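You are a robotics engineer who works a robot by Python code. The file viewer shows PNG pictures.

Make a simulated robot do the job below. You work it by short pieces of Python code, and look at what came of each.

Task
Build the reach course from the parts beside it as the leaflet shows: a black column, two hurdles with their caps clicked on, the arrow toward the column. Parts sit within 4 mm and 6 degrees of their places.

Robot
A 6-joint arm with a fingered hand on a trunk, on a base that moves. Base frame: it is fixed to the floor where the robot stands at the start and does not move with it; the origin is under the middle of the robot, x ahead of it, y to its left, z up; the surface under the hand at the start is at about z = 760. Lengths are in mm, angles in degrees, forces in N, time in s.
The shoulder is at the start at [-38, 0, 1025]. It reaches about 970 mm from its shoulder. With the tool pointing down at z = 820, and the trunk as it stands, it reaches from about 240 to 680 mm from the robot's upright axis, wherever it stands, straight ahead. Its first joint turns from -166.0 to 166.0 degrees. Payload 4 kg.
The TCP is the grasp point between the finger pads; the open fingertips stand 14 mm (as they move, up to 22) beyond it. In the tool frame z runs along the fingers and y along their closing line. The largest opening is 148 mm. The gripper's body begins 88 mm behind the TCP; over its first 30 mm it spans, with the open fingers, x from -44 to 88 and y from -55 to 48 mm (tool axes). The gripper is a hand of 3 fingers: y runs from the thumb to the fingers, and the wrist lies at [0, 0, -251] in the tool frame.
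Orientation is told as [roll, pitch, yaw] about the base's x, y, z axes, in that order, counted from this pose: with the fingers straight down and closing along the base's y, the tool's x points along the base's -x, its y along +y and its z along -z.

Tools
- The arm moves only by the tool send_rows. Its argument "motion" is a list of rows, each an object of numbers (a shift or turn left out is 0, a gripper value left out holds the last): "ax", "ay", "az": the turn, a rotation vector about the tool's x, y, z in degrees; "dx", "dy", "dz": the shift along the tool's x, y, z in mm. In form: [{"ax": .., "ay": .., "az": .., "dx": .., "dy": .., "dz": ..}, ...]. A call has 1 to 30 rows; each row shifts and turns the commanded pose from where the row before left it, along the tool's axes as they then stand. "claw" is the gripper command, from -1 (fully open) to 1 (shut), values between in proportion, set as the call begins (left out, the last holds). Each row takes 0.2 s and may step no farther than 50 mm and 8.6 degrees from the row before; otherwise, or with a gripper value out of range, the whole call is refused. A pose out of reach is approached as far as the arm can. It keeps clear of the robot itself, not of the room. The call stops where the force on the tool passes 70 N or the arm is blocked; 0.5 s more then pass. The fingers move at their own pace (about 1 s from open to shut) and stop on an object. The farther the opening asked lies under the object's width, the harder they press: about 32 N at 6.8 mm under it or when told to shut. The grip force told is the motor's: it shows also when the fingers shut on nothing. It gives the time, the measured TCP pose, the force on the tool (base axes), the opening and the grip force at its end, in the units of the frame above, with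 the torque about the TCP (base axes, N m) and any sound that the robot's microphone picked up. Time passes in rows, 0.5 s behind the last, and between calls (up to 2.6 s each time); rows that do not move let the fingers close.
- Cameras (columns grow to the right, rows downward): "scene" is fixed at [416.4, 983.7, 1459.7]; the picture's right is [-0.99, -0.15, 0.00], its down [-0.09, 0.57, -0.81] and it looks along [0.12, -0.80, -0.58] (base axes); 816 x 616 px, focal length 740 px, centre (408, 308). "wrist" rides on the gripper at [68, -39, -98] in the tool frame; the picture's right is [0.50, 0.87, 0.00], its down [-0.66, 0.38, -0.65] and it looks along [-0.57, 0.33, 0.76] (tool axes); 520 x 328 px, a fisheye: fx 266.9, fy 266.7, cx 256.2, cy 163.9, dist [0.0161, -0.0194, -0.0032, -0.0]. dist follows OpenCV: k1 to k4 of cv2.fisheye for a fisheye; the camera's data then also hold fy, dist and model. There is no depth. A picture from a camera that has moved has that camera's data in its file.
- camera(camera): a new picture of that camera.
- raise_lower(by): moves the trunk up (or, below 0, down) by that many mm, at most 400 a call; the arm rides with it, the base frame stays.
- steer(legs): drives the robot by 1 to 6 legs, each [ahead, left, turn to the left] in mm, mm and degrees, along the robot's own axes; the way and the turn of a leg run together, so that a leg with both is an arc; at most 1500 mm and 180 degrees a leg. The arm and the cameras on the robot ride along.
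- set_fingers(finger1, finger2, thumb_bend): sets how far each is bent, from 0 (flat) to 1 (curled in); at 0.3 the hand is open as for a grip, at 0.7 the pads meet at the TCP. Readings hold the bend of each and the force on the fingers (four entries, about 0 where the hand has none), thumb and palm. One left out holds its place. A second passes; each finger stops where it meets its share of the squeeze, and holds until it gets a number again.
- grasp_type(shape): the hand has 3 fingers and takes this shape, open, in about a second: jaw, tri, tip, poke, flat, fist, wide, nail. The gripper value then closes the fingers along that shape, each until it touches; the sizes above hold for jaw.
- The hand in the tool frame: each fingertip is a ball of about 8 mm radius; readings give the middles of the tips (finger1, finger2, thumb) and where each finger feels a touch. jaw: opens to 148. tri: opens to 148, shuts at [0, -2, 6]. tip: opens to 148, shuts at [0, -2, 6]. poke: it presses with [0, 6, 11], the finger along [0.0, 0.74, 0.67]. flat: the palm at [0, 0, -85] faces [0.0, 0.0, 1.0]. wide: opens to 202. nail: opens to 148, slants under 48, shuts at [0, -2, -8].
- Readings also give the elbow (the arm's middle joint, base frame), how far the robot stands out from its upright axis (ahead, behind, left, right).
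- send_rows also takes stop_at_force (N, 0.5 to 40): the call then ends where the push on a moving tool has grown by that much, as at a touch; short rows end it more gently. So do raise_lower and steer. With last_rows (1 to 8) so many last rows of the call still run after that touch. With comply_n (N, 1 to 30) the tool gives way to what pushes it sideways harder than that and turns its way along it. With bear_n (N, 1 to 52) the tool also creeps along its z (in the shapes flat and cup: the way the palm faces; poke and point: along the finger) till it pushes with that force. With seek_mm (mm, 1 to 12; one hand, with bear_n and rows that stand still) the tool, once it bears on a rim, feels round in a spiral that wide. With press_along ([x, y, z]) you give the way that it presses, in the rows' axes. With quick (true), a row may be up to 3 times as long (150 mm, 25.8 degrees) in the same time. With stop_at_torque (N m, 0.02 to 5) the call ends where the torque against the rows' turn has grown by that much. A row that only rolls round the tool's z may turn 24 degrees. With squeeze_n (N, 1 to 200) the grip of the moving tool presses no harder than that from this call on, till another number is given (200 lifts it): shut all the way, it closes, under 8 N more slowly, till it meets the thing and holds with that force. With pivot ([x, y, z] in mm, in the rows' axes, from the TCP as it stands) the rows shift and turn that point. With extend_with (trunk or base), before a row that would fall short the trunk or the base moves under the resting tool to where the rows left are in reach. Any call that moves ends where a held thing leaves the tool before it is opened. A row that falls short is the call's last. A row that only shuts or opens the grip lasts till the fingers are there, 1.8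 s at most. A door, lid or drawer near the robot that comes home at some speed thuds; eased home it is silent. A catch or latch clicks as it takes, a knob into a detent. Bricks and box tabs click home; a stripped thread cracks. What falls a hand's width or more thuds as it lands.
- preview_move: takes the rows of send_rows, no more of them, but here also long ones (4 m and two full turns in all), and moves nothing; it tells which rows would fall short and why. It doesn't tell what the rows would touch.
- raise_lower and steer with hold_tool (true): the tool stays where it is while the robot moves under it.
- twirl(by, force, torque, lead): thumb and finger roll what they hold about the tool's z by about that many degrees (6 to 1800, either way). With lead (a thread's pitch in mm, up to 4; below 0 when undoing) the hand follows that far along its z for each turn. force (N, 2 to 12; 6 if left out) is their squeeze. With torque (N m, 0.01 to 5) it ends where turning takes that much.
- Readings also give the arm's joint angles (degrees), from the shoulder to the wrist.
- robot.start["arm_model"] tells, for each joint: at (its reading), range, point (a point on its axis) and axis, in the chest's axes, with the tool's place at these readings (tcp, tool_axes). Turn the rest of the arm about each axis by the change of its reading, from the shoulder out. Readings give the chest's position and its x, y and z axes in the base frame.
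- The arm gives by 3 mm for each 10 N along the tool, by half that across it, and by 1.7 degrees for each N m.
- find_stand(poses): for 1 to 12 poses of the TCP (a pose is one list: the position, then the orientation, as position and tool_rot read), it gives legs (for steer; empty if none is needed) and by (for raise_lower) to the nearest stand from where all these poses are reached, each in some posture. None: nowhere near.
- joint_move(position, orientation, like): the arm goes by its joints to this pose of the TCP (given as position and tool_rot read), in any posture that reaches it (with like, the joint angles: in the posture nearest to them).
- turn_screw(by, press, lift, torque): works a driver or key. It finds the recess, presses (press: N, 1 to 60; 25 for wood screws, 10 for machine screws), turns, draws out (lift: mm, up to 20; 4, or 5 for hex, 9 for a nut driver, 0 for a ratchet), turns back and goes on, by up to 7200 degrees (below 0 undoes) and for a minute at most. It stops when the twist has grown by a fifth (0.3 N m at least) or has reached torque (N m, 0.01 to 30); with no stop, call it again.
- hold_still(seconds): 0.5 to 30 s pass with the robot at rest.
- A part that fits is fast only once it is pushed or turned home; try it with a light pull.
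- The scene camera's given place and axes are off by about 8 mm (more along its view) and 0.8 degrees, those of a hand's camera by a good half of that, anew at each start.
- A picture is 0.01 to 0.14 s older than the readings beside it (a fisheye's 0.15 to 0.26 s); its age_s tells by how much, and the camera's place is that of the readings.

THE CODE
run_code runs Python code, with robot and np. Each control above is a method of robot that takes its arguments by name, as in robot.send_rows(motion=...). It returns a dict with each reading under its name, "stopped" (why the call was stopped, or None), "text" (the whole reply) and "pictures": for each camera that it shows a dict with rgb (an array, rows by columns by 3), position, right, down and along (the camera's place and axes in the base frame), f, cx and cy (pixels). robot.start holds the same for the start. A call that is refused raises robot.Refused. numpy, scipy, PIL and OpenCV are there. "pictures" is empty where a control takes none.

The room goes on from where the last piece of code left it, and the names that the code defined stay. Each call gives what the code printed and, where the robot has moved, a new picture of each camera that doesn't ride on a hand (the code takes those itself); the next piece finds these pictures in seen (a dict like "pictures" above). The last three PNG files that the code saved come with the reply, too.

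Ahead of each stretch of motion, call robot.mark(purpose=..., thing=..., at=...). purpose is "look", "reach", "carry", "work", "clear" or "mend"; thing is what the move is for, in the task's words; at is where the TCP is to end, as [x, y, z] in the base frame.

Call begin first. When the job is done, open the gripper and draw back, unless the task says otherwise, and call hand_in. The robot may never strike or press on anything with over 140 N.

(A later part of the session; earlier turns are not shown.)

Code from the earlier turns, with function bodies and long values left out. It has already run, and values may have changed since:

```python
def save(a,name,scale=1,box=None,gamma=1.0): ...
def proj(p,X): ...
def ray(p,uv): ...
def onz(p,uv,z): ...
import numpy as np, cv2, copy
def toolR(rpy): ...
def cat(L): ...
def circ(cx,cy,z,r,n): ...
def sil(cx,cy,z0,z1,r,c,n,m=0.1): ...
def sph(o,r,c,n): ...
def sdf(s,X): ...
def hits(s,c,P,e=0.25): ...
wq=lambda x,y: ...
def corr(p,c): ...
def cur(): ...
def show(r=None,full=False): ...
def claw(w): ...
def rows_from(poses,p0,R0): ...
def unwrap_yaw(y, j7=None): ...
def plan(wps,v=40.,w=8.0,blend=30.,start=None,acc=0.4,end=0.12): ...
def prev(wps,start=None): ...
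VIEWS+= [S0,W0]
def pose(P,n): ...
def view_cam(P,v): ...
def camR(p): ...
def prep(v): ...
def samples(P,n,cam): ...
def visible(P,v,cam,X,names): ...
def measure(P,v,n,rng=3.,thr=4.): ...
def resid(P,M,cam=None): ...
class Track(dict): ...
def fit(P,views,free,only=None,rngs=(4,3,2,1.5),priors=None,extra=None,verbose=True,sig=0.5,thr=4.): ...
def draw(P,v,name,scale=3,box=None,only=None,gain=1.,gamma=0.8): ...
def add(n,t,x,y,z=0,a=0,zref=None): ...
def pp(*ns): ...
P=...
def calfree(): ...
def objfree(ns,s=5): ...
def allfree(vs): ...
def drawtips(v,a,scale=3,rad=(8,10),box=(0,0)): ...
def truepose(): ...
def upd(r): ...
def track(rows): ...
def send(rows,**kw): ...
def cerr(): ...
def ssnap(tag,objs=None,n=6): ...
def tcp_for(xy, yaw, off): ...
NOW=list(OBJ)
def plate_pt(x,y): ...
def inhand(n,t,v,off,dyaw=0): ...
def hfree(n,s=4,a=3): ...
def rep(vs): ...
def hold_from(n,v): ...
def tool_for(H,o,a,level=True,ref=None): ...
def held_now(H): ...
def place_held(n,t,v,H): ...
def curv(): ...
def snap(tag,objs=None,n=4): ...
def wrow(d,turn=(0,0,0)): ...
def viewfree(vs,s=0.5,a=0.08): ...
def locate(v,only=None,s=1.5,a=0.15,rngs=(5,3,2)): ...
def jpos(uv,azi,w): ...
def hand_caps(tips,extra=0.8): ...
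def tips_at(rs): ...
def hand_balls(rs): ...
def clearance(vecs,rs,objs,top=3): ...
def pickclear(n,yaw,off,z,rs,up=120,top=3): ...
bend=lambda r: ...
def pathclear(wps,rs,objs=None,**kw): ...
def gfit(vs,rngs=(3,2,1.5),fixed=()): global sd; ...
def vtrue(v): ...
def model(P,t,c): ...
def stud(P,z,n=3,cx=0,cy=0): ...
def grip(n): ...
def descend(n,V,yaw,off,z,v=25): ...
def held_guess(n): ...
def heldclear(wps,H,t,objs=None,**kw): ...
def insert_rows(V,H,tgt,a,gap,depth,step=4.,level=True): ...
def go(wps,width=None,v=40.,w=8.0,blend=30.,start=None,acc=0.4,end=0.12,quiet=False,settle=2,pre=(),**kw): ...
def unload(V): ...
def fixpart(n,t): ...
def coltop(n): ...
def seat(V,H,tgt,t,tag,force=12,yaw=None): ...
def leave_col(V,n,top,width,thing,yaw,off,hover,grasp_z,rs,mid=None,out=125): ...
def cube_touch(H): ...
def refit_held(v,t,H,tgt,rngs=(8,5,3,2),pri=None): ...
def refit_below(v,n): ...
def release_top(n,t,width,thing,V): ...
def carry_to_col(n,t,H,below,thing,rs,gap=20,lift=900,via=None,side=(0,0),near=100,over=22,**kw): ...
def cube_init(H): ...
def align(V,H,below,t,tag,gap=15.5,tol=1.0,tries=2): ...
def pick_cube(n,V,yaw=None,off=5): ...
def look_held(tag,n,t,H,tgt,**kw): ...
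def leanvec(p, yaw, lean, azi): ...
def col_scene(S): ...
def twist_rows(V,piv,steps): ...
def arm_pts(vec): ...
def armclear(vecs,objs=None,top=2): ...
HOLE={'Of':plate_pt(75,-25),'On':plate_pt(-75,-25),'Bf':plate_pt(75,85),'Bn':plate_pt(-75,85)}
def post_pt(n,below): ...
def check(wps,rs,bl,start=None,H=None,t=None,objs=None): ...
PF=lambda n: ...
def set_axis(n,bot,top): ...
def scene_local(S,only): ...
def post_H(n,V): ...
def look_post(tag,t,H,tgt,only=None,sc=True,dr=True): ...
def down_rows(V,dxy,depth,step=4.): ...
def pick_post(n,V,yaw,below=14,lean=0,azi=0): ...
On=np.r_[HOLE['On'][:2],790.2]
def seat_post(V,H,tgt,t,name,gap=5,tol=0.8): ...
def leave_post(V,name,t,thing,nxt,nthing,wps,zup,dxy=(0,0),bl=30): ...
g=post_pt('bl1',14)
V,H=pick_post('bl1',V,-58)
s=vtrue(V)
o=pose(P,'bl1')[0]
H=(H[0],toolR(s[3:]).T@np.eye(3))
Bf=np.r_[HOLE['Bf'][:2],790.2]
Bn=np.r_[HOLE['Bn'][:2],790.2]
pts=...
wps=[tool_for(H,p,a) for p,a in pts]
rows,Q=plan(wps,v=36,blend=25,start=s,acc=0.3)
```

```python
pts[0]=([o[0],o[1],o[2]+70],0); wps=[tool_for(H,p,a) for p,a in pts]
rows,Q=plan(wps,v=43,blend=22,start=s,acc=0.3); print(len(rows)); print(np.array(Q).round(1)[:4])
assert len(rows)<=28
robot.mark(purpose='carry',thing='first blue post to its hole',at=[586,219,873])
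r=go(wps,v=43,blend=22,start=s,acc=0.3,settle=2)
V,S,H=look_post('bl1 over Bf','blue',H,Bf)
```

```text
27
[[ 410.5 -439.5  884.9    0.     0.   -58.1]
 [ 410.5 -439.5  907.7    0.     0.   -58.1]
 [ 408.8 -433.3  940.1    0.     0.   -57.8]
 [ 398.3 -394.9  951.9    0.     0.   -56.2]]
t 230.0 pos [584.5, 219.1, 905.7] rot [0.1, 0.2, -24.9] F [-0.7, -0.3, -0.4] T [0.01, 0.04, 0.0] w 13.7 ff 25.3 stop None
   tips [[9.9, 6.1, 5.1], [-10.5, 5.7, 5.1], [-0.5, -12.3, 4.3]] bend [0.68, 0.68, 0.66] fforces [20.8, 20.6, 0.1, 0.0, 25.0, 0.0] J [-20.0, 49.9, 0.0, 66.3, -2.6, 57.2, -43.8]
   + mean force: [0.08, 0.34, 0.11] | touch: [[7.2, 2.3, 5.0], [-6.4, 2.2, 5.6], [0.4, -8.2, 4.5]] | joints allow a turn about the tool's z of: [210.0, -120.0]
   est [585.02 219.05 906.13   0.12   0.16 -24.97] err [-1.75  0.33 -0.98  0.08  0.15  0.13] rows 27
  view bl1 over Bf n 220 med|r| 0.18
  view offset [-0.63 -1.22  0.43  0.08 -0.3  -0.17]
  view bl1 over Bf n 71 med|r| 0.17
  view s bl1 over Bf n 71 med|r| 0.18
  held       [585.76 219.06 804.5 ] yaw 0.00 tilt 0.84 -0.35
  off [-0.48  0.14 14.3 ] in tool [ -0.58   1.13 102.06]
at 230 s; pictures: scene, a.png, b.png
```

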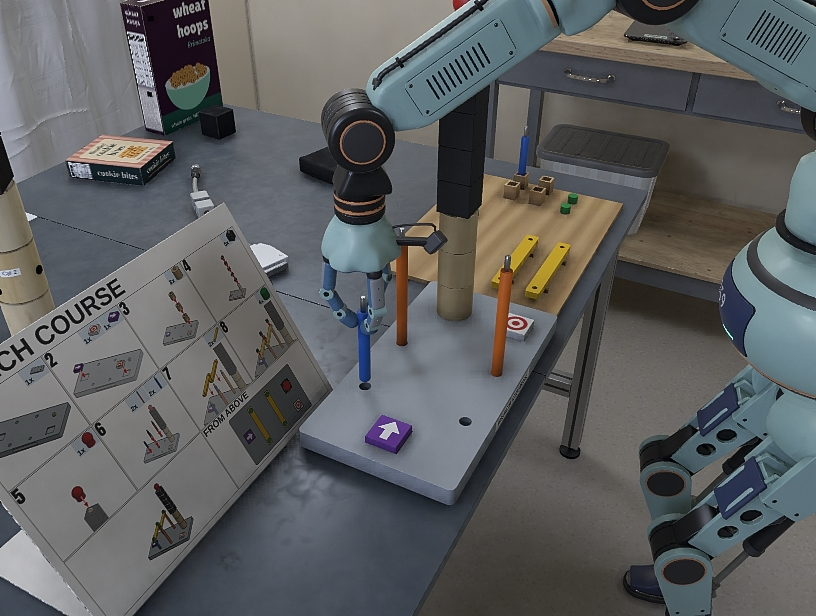

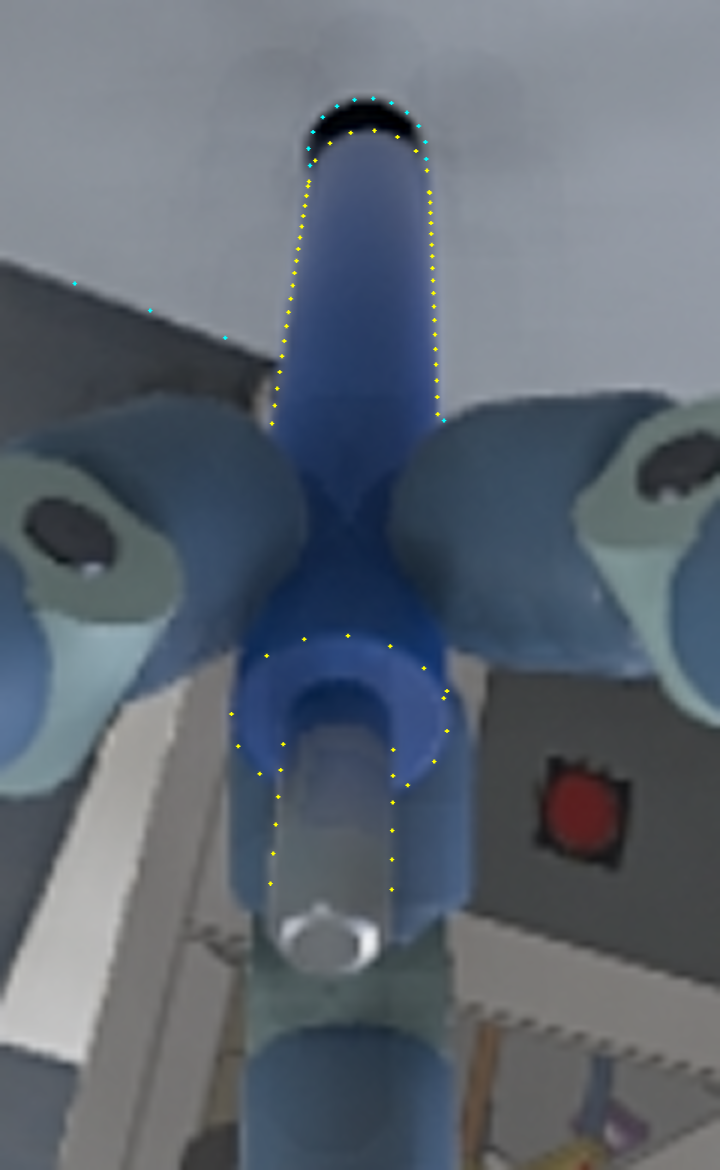

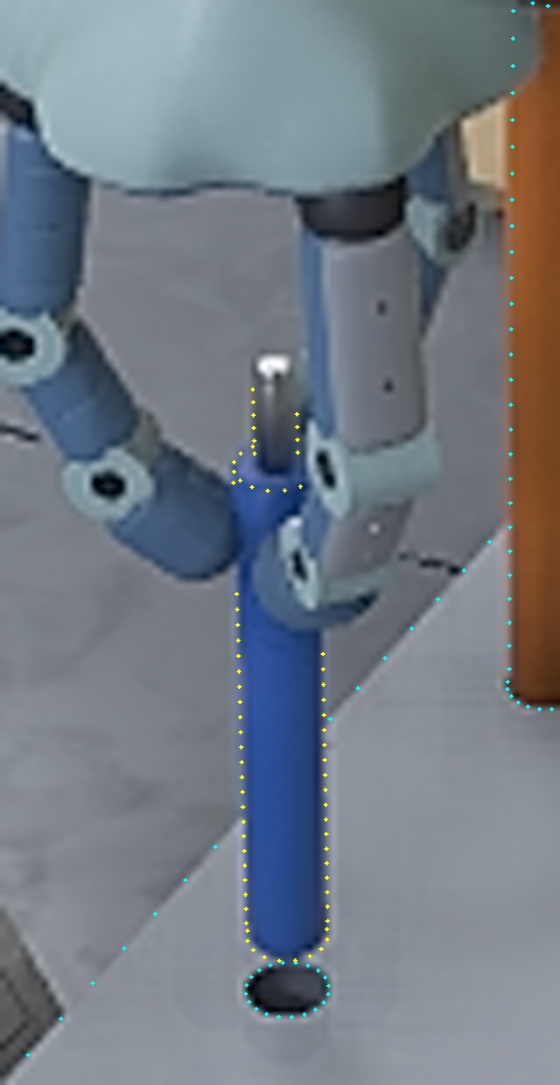

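```python
cs=view_cam(P,S); d=ray(cs,np.array([223.,203.]))[0]; f0=np.array([639,201,760.]); u=np.array([760-639,576-201,0.]); u/=np.linalg.norm(u)
tt=((f0-cs['position'])@u)/(d@u); top=cs['position']+tt*d; e=top-f0; print(top,np.degrees(np.arctan2(np.hypot(*e[:2]),e[2])))
nl=np.cross(u,e); nl/=np.linalg.norm(nl); nl*=np.sign(-nl[0]); LEAF=(f0,nl)
print('knuckle to leaflet',(np.array([586+62,224,905])-f0)@nl-11)
assert (np.array([586+62,224,905])-f0)@nl-11>15
V,S,H=seat_post(V,H,Bf,'blue','bl1')
```

```text
[ 779.42  155.69 1021.54] 29.430112600137534
knuckle to leaflet 58.93890919251095
t 232.9 pos [586.6, 218.1, 871.5] rot [0.1, 0.2, -24.9] F [-0.6, 0.7, 0.8] T [0.03, 0.02, -0.01] w 14.0 ff 24.5 stop stopped in row 11: the force on the tool changed by as much as was asked; the commanded pose now lies on the row's line, as far along as the tool got
   tips [[9.9, 6.1, 5.1], [-10.5, 5.7, 5.1], [-0.5, -12.3, 4.3]] bend [0.69, 0.69, 0.66] fforces [21.8, 21.1, 0.0, 0.0, 26.1, 0.0] J [-19.7, 53.3, 0.0, 65.9, -2.6, 54.3, -43.9]
   + touch: [[6.2, 2.3, 5.3], [-7.2, 3.2, 5.6], [-0.4, -7.5, 5.1]] | joints allow a turn about the tool's z of: [210.0, -120.0] | stopped in row 11: the force on the tool changed by as much as was asked; the commanded pose now lies on the row's line, as far along as the tool got
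  view bl1 in n 205 med|r| 0.18
  view offset [-0.41 -1.37 -0.31  0.08 -0.31 -0.22]
  view bl1 in n 53 med|r| 0.16
  view s bl1 in n 48 med|r| 0.17
  held       [586.39 218.29 770.11] yaw 0.00 tilt 0.95 0.11
  off [  0.15  -0.63 -20.09] in tool [  0.74   0.53 101.19]
at 233 s; pictures: scene, a.png, b.png
```

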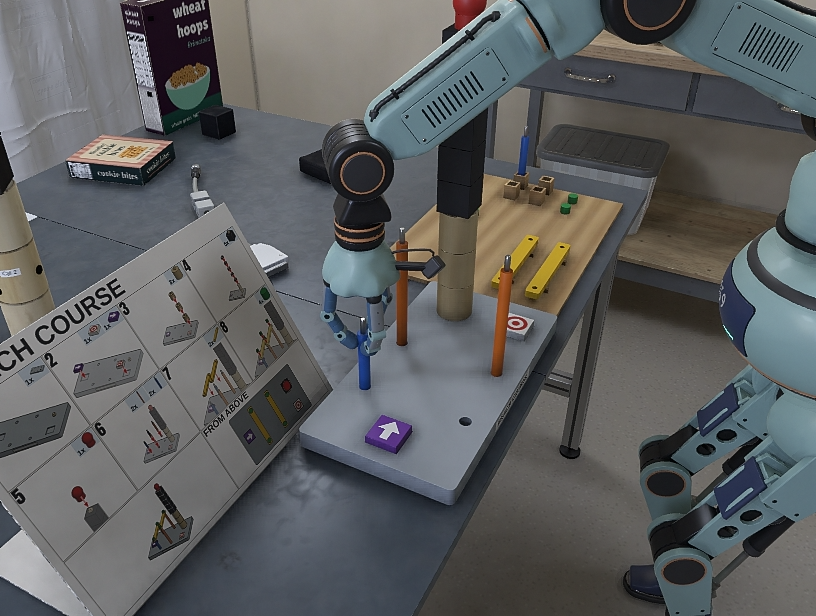

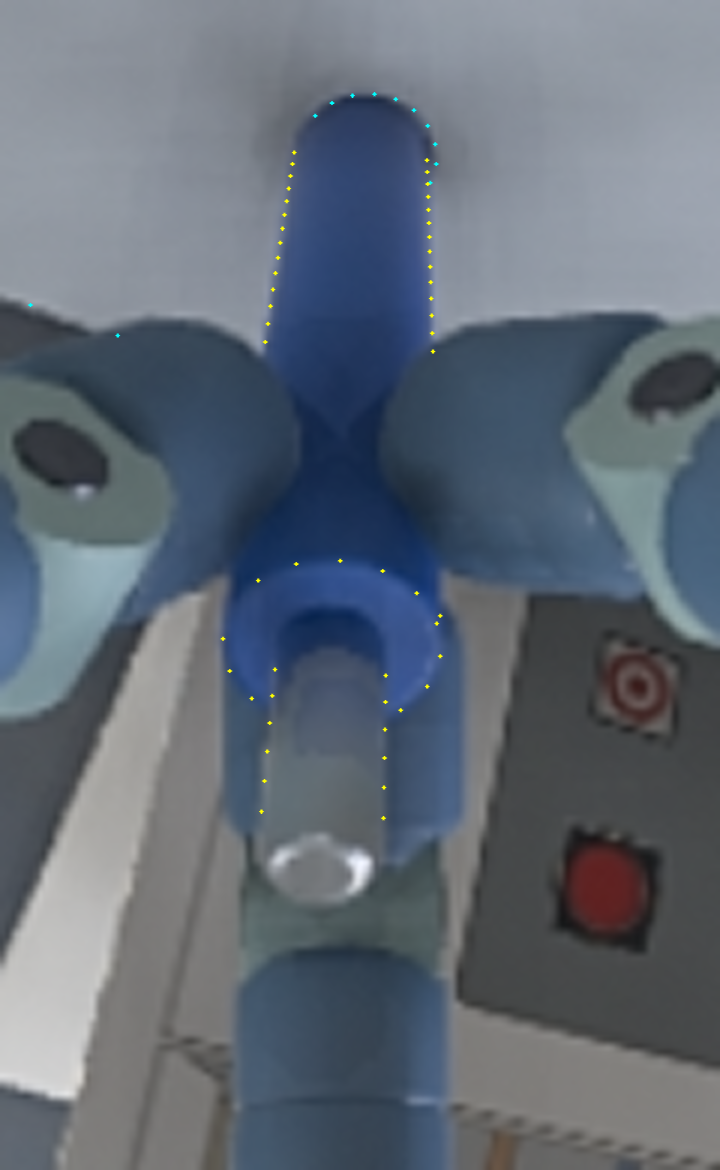

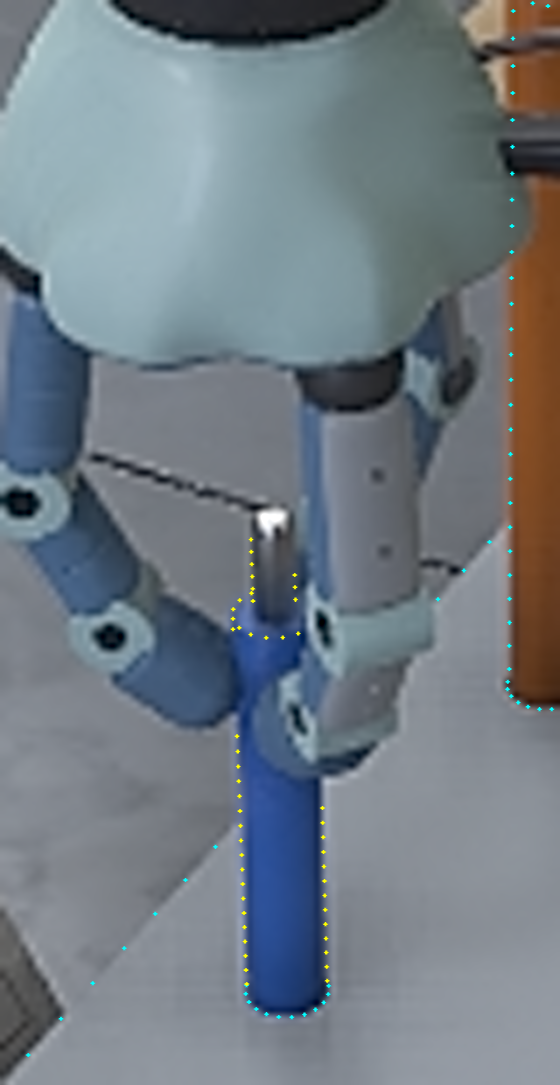

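```python
g=post_pt('bl2',14); print(g)
r=leave_post(V,'pBf','blue','first blue post',g+[0,0,5.5],'second blue post',[[490,222,1022,-25],[372,150,1026,-28],[335,20,1022,-35],[345,-220,990,-50],[g[0],g[1],927,-58]],935,bl=35)
V=snap('above bl2'); locate(V,s=2.5); print(vtrue(V))
fit(P,[V],PF('bl2'),only=['bl2']); pp('bl2'); draw(P,V,'a.png',2)
```

```text
[ 392.4  -490.5   867.29]
hand [(8.1, 'f1', 'pBf'), (34.9, 'th', 'pOf'), (75.1, 'cam', 'pOn')] | arm [(73.8, 'c8'), (85.1, 'knobT')] | held None | every row is in reach
hand [(17.3, 'f2', 'bl2'), (25.6, 'th', 'pOn'), (26.2, 'f2', 'pBf')] | arm [(77.5, 'knobT'), (80.7, 'c8')] | held None | every row is in reach
t 240.7 pos [389.7, -490.2, 927.2] rot [-0.1, 0.1, -58.2] F [0.3, 0.0, 0.0] T [-0.02, 0.02, 0.0] w 37.4 ff 0.1 stop None
   tips [[23.3, 12.9, 5.6], [-23.7, 12.4, 5.4], [-0.1, -27.0, 6.6]] bend [0.6, 0.6, 0.6] fforces [0.0, 0.1, 0.1, 0.1, 0.0, 0.0] J [50.5, 49.6, 0.0, 67.6, 6.1, 58.5, -85.2]
   + mean force: [-0.19, -0.08, -0.26] | joints allow a turn about the tool's z of: [250.0, -80.0]
   est [ 390.17 -489.98  927.41   -0.17    0.02  -58.18] err [-2.23  0.52  0.41 -0.17  0.02 -0.18] rows 25
  view above bl2 n 285 med|r| 0.18
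  view offset [ 0.35  0.36 -1.51 -0.03 -0.06 -0.14]
[ 390.51 -489.63  925.89   -0.14   -0.04  -58.31]
  view above bl2 n 71 med|r| 0.14
  bl2        [ 392.79 -491.07  770.63] yaw 0.00 tilt -0.31 -0.17
at 241 s; pictures: scene, a.png
```

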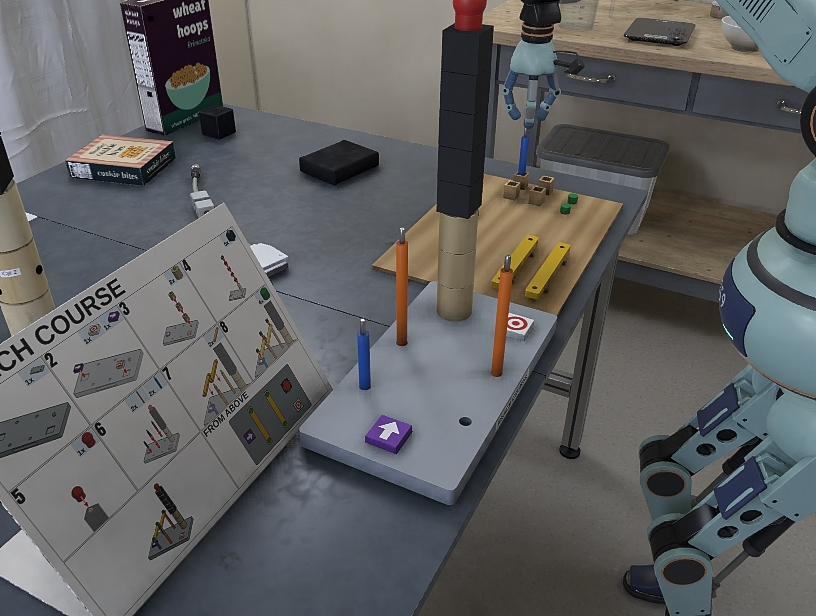

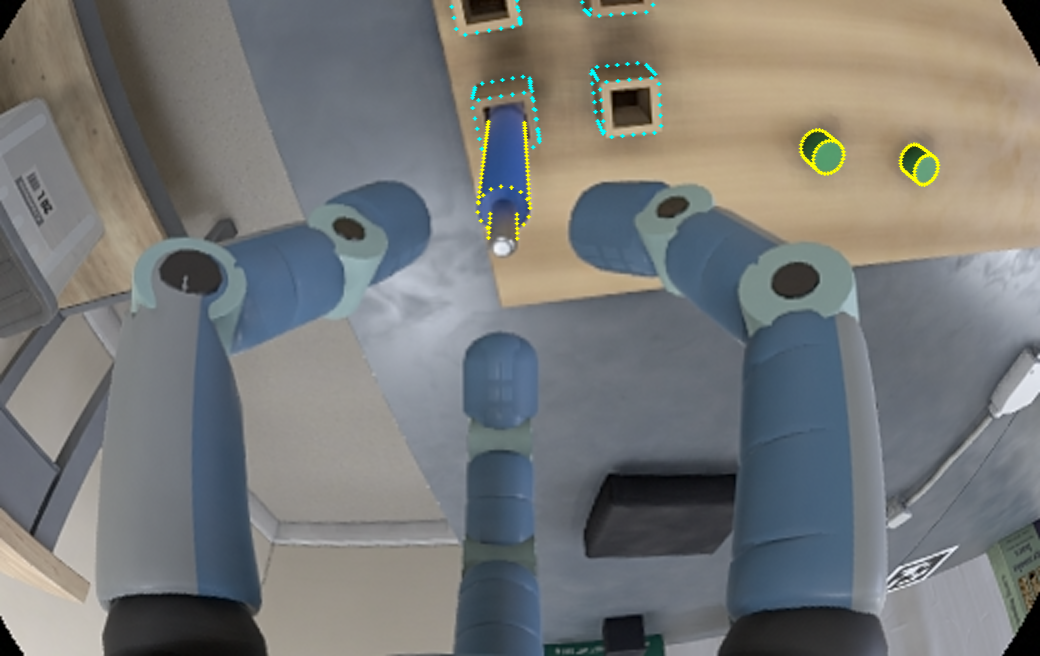

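```python
V,H=pick_post('bl2',V,-58)
NOW.remove('bl2'); s=vtrue(V); o=pose(P,'bl2')[0]; H=(H[0],toolR(s[3:]).T@np.eye(3))
pts=[([o[0],o[1],o[2]+70],0),([345,-220,885],10),([333,20,920],22),([350,165,922],30),([395,250,900],33),([Bn[0]-4,Bn[1]+1,830],33),([Bn[0],Bn[1],803],33)]
wps=[tool_for(H,p,a) for p,a in pts]
a,b_,c,ok=check(wps,12,22,start=s,H=H,t='blue',objs=[n for n in NOW if n!='hbl2'])
rows,Q=plan(wps,v=42,blend=22,start=s,acc=0.3); print(len(rows))
assert ok and a[0][0]>20 and b_[0][0]>20 and c[0][0]>20 and len(rows)<=28
robot.mark(purpose='carry',thing='second blue post to its hole',at=[444,266,873])
r=go(wps,v=42,blend=22,start=s,acc=0.3,settle=2)
V,S,H=look_post('bl2 over Bn','blue',H,Bn)
```

```text
hand [(6.1, 'f1', 'bl2'), (57.9, 'th', 'hbl2'), (60.3, 'f1', 'hbl1')] | arm [(174.5, 'bl2'), (278.6, 'hbl2')] | held None | every row is in reach
t 242.1 pos [393.1, -490.6, 873.3] rot [0.2, -0.1, -57.9] F [-0.9, 0.1, 0.8] T [-0.03, -0.01, 0.0] w 31.8 ff 0.0 stop None
   tips [[19.6, 12.3, 5.7], [-20.6, 12.8, 6.0], [0.4, -24.1, 5.8]] bend [0.62, 0.62, 0.61] fforces [0.1, 0.0, 0.0, 0.0, 0.0, 0.0] J [50.0, 54.4, 0.0, 67.4, 6.7, 53.8, -85.9]
   + joints allow a turn about the tool's z of: [250.0, -80.0]
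   est [ 393.38 -490.6   873.2     0.18   -0.09  -57.85] err [ 0.88 -0.04  0.42  0.18 -0.09  0.15] rows 5
t 243.7 pos [393.1, -490.6, 873.3] rot [0.2, -0.1, -57.9] F [0.4, -0.1, 0.2] T [-0.01, 0.0, 0.0] w 12.8 ff 25.1 stop None
   tips [[10.9, 7.0, 5.1], [-11.1, 7.2, 4.9], [0.1, -11.1, 4.9]] bend [0.68, 0.68, 0.67] fforces [22.8, 22.4, 0.0, 0.0, 23.8, 0.1] J [50.0, 54.4, 0.0, 67.4, 6.7, 53.8, -85.8]
   + mean force: [0.02, -0.14, 0.16] | touch: [[6.0, 4.1, 5.2], [-8.0, 3.8, 5.2], [0.9, -7.0, 4.6]] | joints allow a turn about the tool's z of: [250.0, -80.0]
  view bl2 gripped n 216 med|r| 0.18
  view offset [-0.23  0.37 -0.66 -0.14  0.02 -0.11]
  view bl2 gripped n 47 med|r| 0.22
  bl2        [ 393.66 -490.4   770.86] yaw 0.00 tilt 0.07 0.12
[ -0.1    0.24 101.68]
hand [(36.8, 'f2', 'pOn'), (60.2, 'f2', 'c5'), (62.1, 'f2', 'c6')] | arm [(83.8, 'c8'), (85.4, 'knobT')] | held [(33.3, 'hbl1'), (35.2, 'hor2'), (37.9, 'pOn')] | every row is in reach
26
t 249.4 pos [442.1, 266.4, 907.0] rot [0.3, -0.1, -25.2] F [0.2, -0.8, -0.2] T [0.04, -0.04, -0.04] w 12.8 ff 25.0 stop None
   tips [[9.6, 5.7, 5.2], [-12.5, 5.6, 4.3], [0.1, -11.1, 4.9]] bend [0.68, 0.68, 0.67] fforces [20.9, 22.0, 0.1, 0.0, 24.3, 0.0] J [-30.2, 35.6, 0.0, 97.1, -5.1, 41.2, -31.0]
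   + mean force: [-0.25, -0.17, -0.54] | touch: [[5.4, 4.5, 5.4], [-8.1, 3.8, 5.2], [-0.1, -6.9, 5.5]] | joints allow a turn about the tool's z of: [200.0, -140.0]
   est [442.61 266.59 907.14   0.23  -0.04 -25.15] err [-0.72  0.54  2.47  0.15  0.16 -0.19] rows 26
  view bl2 over Bn n 449 med|r| 0.18
  view offset [-0.98 -0.67  1.07  0.22  0.03 -0.05]
  view bl2 over Bn n 73 med|r| 0.17
  view s bl2 over Bn n 79 med|r| 0.17
  held       [442.9  266.11 806.9 ] yaw 0.00 tilt 0.17 0.25
  off [-0.99 -0.12 16.7 ] in tool [ -1.22  -0.03 101.31]
at 249 s; pictures: scene, a.png, b.png
```

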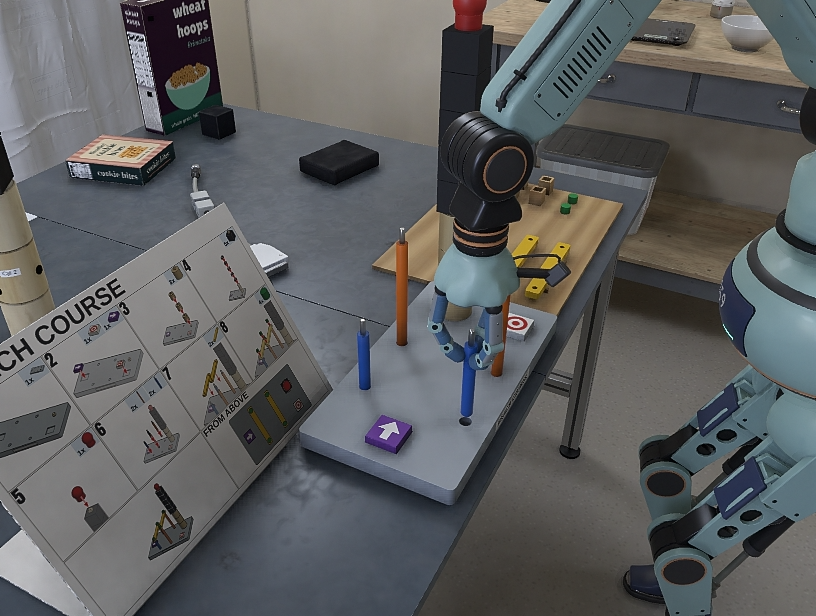

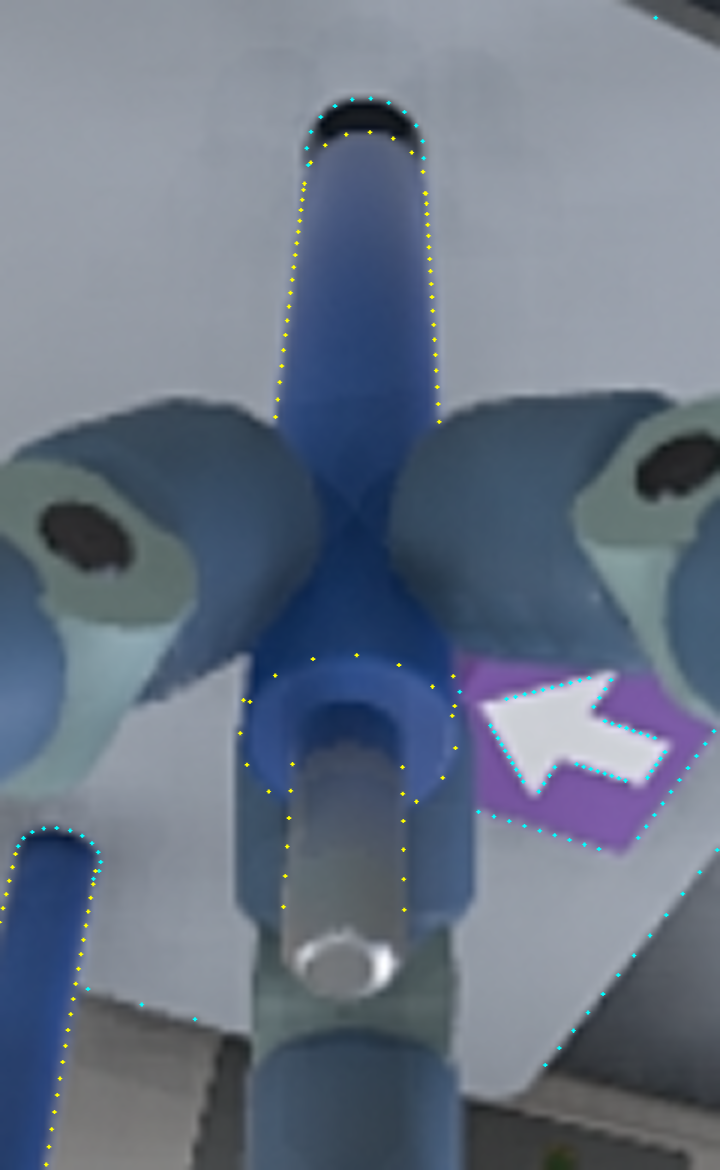

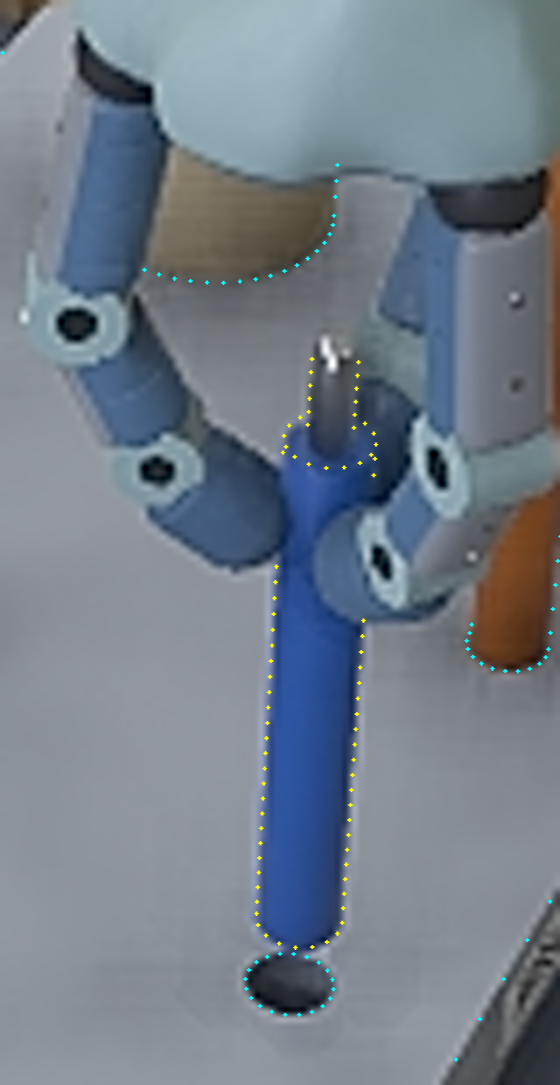

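```python
def down_rows(V,dxy,depth,step=4.,over=8.):
    s=vtrue(V); R=toolR(s[3:]); m=int(np.ceil(depth/step)); out=[]
    for i in range(m):
        d=depth*(i+1)/m; k=min(1,d/over); out.append((s[:3]+[dxy[0]*k,dxy[1]*k,-d],R))
    return rows_from(out,s[:3],R)
V,S,H=seat_post(V,H,Bn,'blue','bl2',tol=1.2)
```

```text
t 252.4 pos [444.2, 265.8, 871.7] rot [0.3, -0.1, -25.2] F [0.0, -0.4, 1.8] T [-0.01, 0.0, 0.03] w 13.4 ff 24.6 stop stopped in row 12: the force on the tool changed by as much as was asked; the commanded pose now lies on the row's line, as far along as the tool got
   tips [[9.6, 5.7, 5.2], [-12.5, 5.6, 4.3], [0.1, -11.1, 4.9]] bend [0.69, 0.68, 0.66] fforces [22.4, 23.9, 0.0, 0.1, 25.6, 0.0] J [-29.9, 39.5, 0.0, 97.1, -5.5, 37.3, -30.7]
   + touch: [[6.3, 4.2, 5.2], [-7.9, 3.7, 5.1], [-0.7, -8.6, 5.0]] | joints allow a turn about the tool's z of: [200.0, -140.0] | stopped in row 12: the force on the tool changed by as much as was asked; the commanded pose now lies on the row's line, as far along as the tool got
  view bl2 in n 385 med|r| 0.20
  view offset [-0.96 -0.06 -1.    0.12 -0.03 -0.05]
  view bl2 in n 52 med|r| 0.24
  view s bl2 in n 56 med|r| 0.14
  held       [443.64 265.81 770.46] yaw 0.00 tilt 0.27 -0.06
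  off [ -0.25  -0.41 -19.74] in tool [ -0.96  -0.21 100.24]
at 252 s; pictures: scene, a.png, b.png
```

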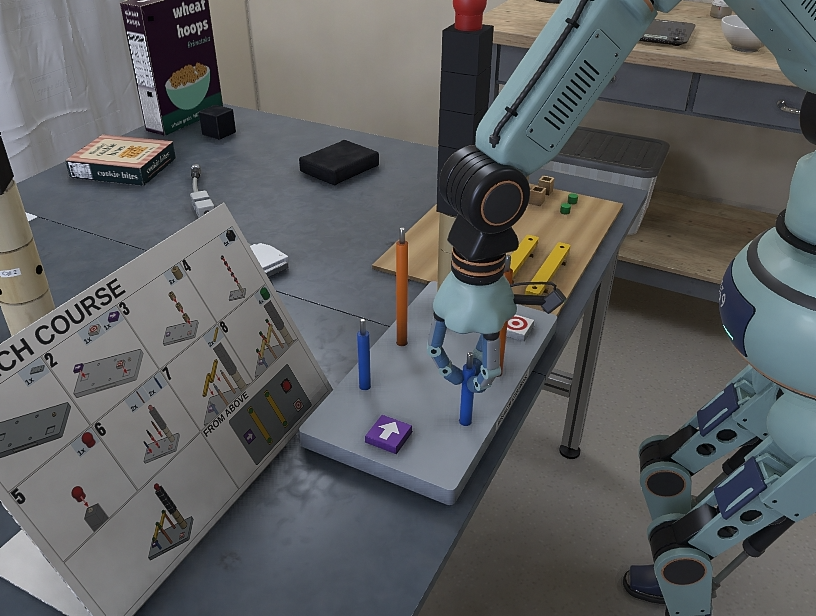

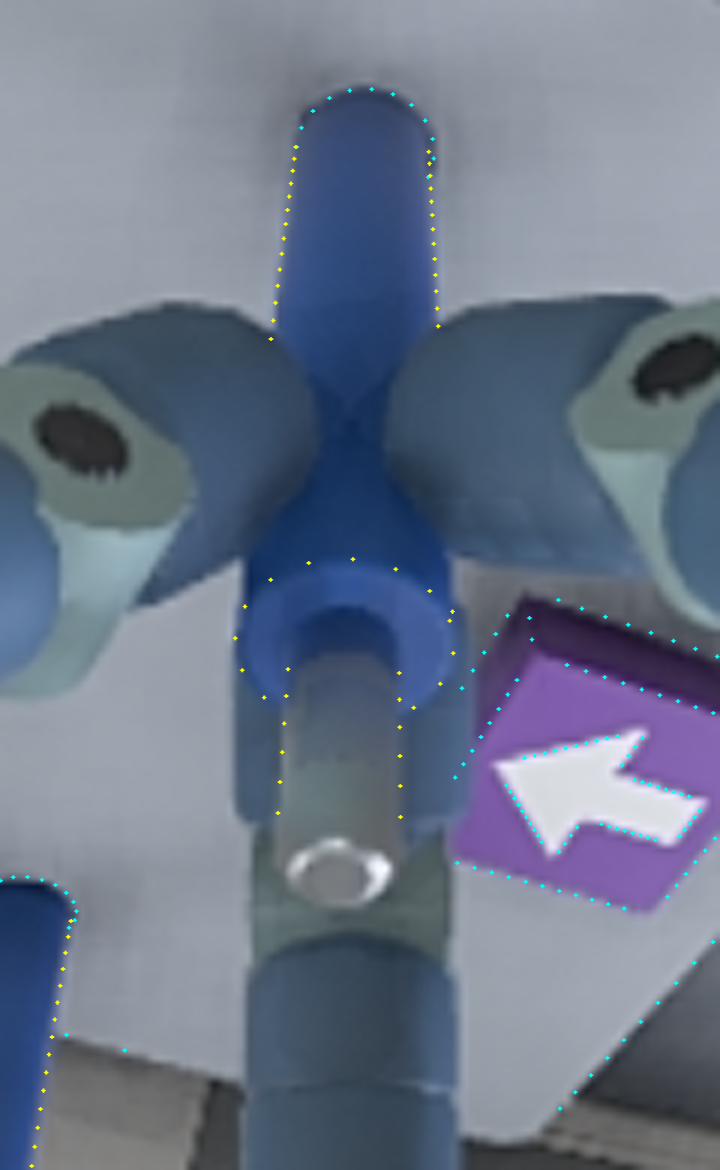

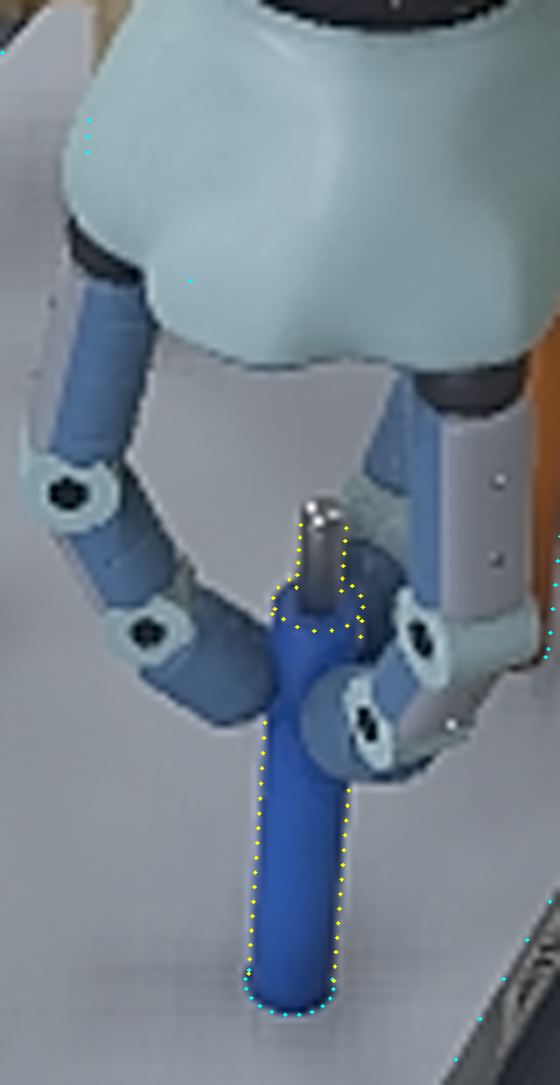

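```python
pp('barA','barB')
def bar_tcp(n,offx=-9,offy=-6.7,z=None):
    o,R=pose(P,n); yaw=P[n+'.a']-180; Rt=toolR([0,0,yaw]); p=o-Rt@np.array([offx,offy,0.]); p[2]=o[2]+P['bar.h']/2+5.3 if z is None else z
    return np.r_[p,yaw]
TB=bar_tcp('barB'); print(TB)
hv=TB.copy(); hv[2]=835
for rs in (36,40,44):
    print(rs,clearance([np.r_[TB[:2],z,0,0,TB[3]] for z in np.linspace(TB[2],835,12)],rs,NOW,top=4))
for tag in [v['tag'] for v in VIEWS]: print(tag,end='; ')
```

```text
barA       [ 392.19 -159.26  777.59] yaw 71.63 tilt 0.00 0.00
  barB       [ 335.28 -140.34  777.59] yaw 71.67 tilt 0.00 0.00
[ 344.47 -133.91  788.64 -108.33]
36 [(2.8, 'f1', 'barB'), (7.9, 'f2', 'barA'), (110.3, 'f1', 'c1'), (110.3, 'f1', 'c2')]
40 [(4.8, 'f1', 'barB'), (7.1, 'f2', 'barA'), (108.7, 'f1', 'c1'), (108.8, 'f1', 'c2')]
44 [(6.1, 'f2', 'barA'), (6.8, 'f1', 'barB'), (107.2, 'f1', 'c1'), (107.3, 'f1', 'c2')]
S0; start; above target; S1; at target; target gripped; above target pocket; over pocket; over pocket b; in pocket; in pocket2; target released; above arrow; arrow gripped; above arrow pocket; over arrow pocket; in arrow pocket; arrow released; arrow nudged; arrow nudged2; above cylF; cyl1 over stud; cyl1 over stud b; cyl1 on stud; cyl1 pressed; above cylBack; cylBack over; cyl2 seated; above cylFar; cylFar over; cyl3 seated; above cubeFR; cubeFR over; cube1 level; cube1 seated; c4 released; above cubeFL; cubeFL gripped; cubeFL over; cube2 al0; cube2 seated; c5 released; above cubeFar; cubeFar gripped; cubeFar over; cube3 al0; cube3 seated; c6 released; above cubeMid; cubeMid over; cube4 al0; cube4 al1; cube4 seated; c7 released; above cubeBack; cubeBack over; cube5 al0; cube5 seated; c8 released; above knob; at knob; knob gripped; knob over; knob al; knob seated; knob try2; knob released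; above or1; or1 gripped; or1 over Of; or1 near Of; or1 in Of; above or2; or2 gripped; or2 over On; or2 near 0; or2 in; above bl1; bl1 gripped; bl1 over Bf; bl1 in; above bl2; bl2 gripped; bl2 over Bn; bl2 in;
at 252 s; pictures: none, as the robot has not moved
```

```python
byTag={v['tag']:v for v in VIEWS}
best=[]
for v in VIEWS:
    if v.get('kind')=='scene' or 'dist' not in view_cam(P,v): continue
    c=view_cam(P,v); pts=np.array([pose(P,n)[0]+pose(P,n)[1]@np.array([x,0,0]) for n in('barA','barB') for x in(-60,60)]); u=proj(c,pts); fr=((pts-c['position'])@c['along']>0)&(u[:,0]>5)&(u[:,0]<515)&(u[:,1]>5)&(u[:,1]<323)
    if fr.sum()>=2: best.append((round(float(np.linalg.norm(pts.mean(0)-c['position']))),int(fr.sum()),v['tag']))
print(sorted(best)[:12])
S2=ssnap('s bars'); 
draw(P,byTag[sorted([b for b in best if b[1]==4])[0][2]],'a.png',3)
save(byTag['S0']['rgb'],'b.png',10,box=(485,228,585,305))
```

```text
[(207, 2, 'above cylF'), (213, 4, 'at target'), (213, 4, 'target gripped'), (226, 2, 'in pocket'), (226, 2, 'in pocket2'), (226, 2, 'target released'), (229, 2, 'over pocket b'), (230, 2, 'over pocket'), (232, 4, 'above cubeFR'), (236, 2, 'arrow gripped'), (247, 2, 'above target pocket'), (251, 2, 'cubeFL gripped')]
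at 252 s; pictures: a.png, b.png
```

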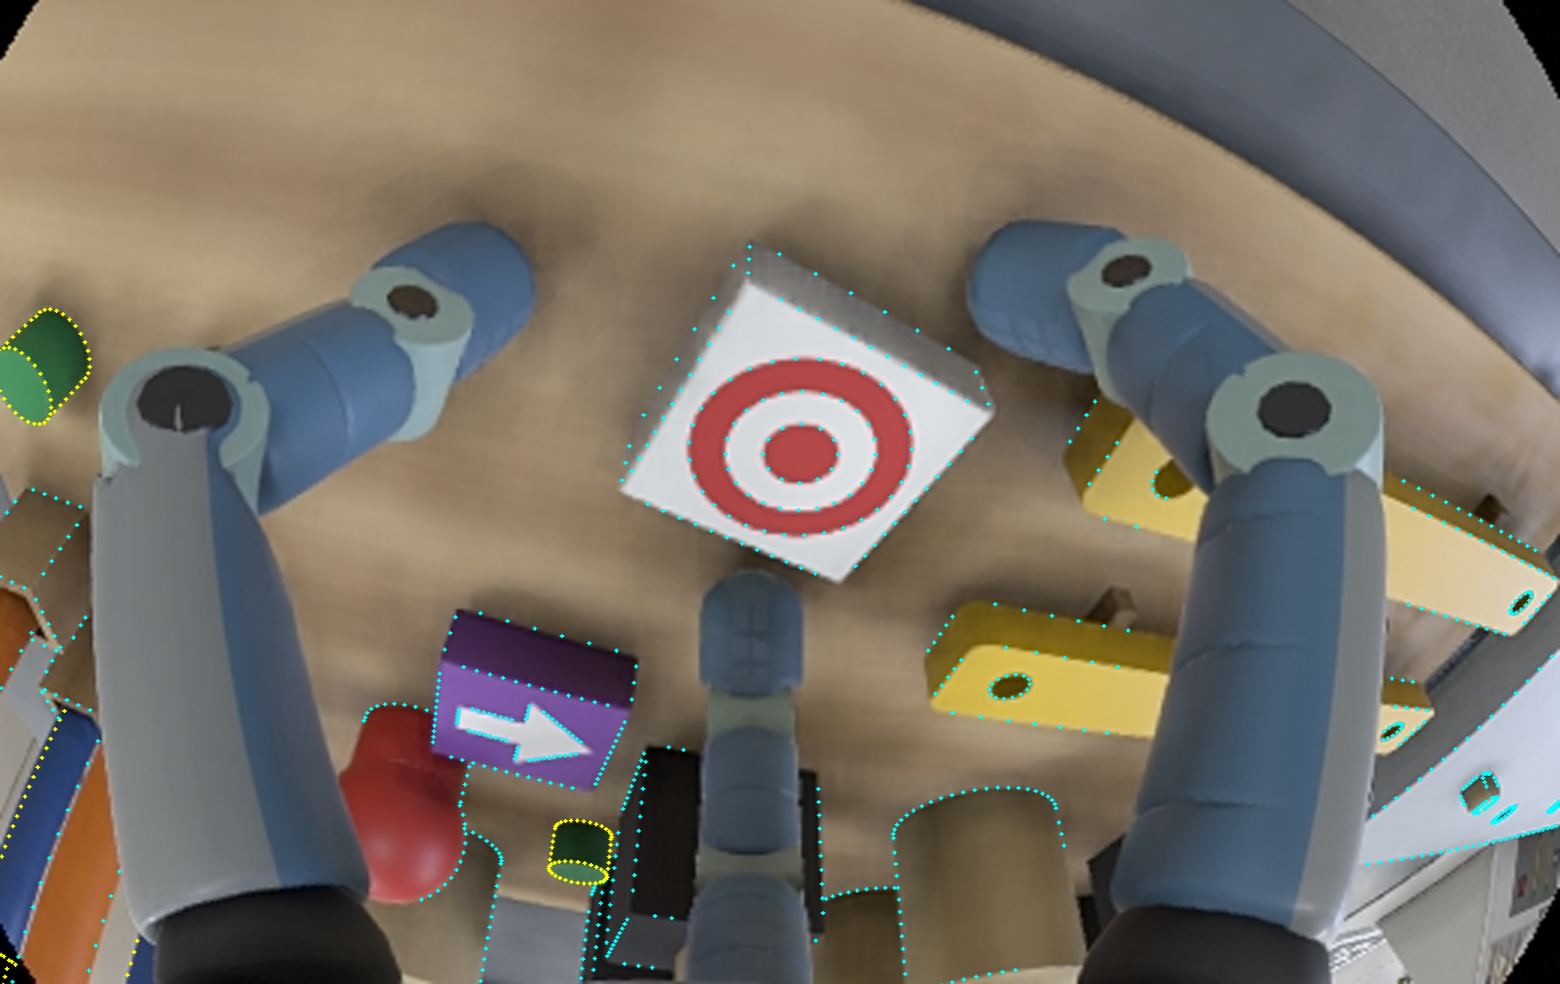

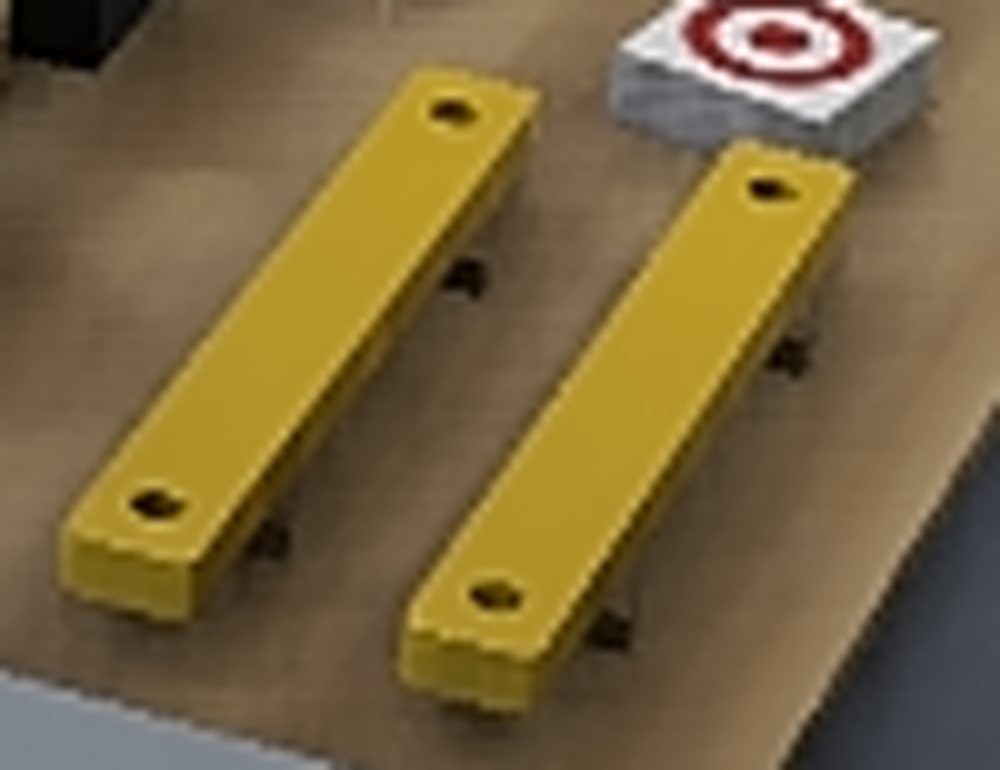

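```python
c=view_cam(P,byTag['S0'])
for n,uvs in (('barA',[(478,268),(282,535)]),('barB',[(802,348),(624,622)])):
    o,R=pose(P,n)
    for uv in uvs:
        X=onz(c,np.array([485+uv[0]/10-0.5,228+uv[1]/10-0.5]),777.6); print(n,(np.ravel(X)-o)@R)
c=view_cam(P,byTag['at target'])
for n,uv in (('barA',(1120,604)),('barB',(1500,508))):
    o,R=pose(P,n); X=onz(c,np.array(uv)/3-0.5,777.6); print(n,(np.ravel(X)-o)@R)
```

```text
barA [-43.79  16.72   0.01]
barA [56.13 16.52  0.01]
barB [-44.24  16.88   0.01]
barB [54.79 16.73  0.01]
barA [-54.57  19.29   0.01]
barB [43.79 17.6   0.01]
at 252 s; pictures: none, as the robot has not moved
```

```python
def leave_post(V,name,t,thing,nxt,nthing,wps,zup,dxy=(0,0),bl=30,w2=None,w1=38):
    o,R=pose(P,'held'); add(name,t,*o,P['held.a']); P[name+'.rx']=0.;P[name+'.ry']=0.; 
    if name not in NOW: NOW.append(name)
    s=vtrue(V); up=s.copy(); up[2]=zup; up[:2]+=dxy
    a,b_,c,ok=check([up],w1/2+8,5,start=s); assert ok and a[0][0]>4,a
    a,b_,c,ok=check(wps,(w2 or w1)/2+8,bl,start=up); assert ok and a[0][0]>12 and b_[0][0]>20
    robot.mark(purpose='clear',thing=thing,at=[float(x) for x in up[:3].round()])
    r=go([up],width=w1,v=30,start=s,pre=[{},{}],settle=0,squeeze_n=200,end=0.5,quiet=True); assert not r['stopped']
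    robot.mark(purpose='reach',thing=nthing,at=[float(round(x)) for x in nxt])
    return go(wps,v=42,blend=bl,width=w2)
TB=bar_tcp('barB',-7); hv=TB.copy(); hv[2]=832
r=leave_post(V,'pBn','blue','second blue post',TB[:3],'first yellow bar',[[395,255,1005,-28],[345,160,1026,-45],[330,20,985,-72],[TB[0],TB[1]+8,865,-106],hv],935,bl=30,w2=64)
V=snap('above barB'); locate(V,s=2.5); print(vtrue(V))
fit(P,[V],{'barB.x':1,'barB.y':1,'barB.a':1},only=['barB']); pp('barB'); draw(P,V,'a.png',3)
```

```text
hand [(8.0, 'f2', 'pBn'), (36.0, 'th', 'pOn'), (76.4, 'f2', 'arrow2')] | arm [(134.2, 'pOn'), (152.4, 'c8')] | held None | every row is in reach
hand [(25.4, 'f2', 'pOn'), (29.8, 'f1', 'barB'), (32.6, 'f2', 'barA')] | arm [(74.9, 'c8'), (79.4, 'c7')] | held None | every row is in reach
t 258.6 pos [346.9, -137.5, 831.7] rot [0.3, 0.2, -107.9] F [0.4, -0.6, 0.5] T [-0.02, -0.04, 0.0] w 63.1 ff 0.1 stop None
   tips [[34.8, 19.1, 5.9], [-33.3, 20.3, 6.9], [-0.9, -39.8, 5.8]] bend [0.53, 0.53, 0.53] fforces [0.0, 0.0, 0.1, 0.1, 0.0, 0.0] J [20.4, 32.3, 0.0, 126.0, 9.4, 15.3, -11.4]
   + mean force: [0.55, -0.11, -0.26] | joints allow a turn about the tool's z of: [180.0, -160.0]
   est [ 346.42 -137.72  831.29    0.19    0.09 -107.89] err [ 2.57 -1.91 -0.71  0.19  0.09  0.44] rows 16
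  view above barB n 426 med|r| 0.14
  view offset [-0.06 -0.73 -0.68 -0.05  0.17  0.04]
[ 346.36 -138.45  830.61    0.05   -0.01 -107.85]
  view above barB n 76 med|r| 0.11
  barB       [ 335.29 -140.34  777.59] yaw 71.64 tilt 0.00 0.00
at 259 s; pictures: scene, a.png
```

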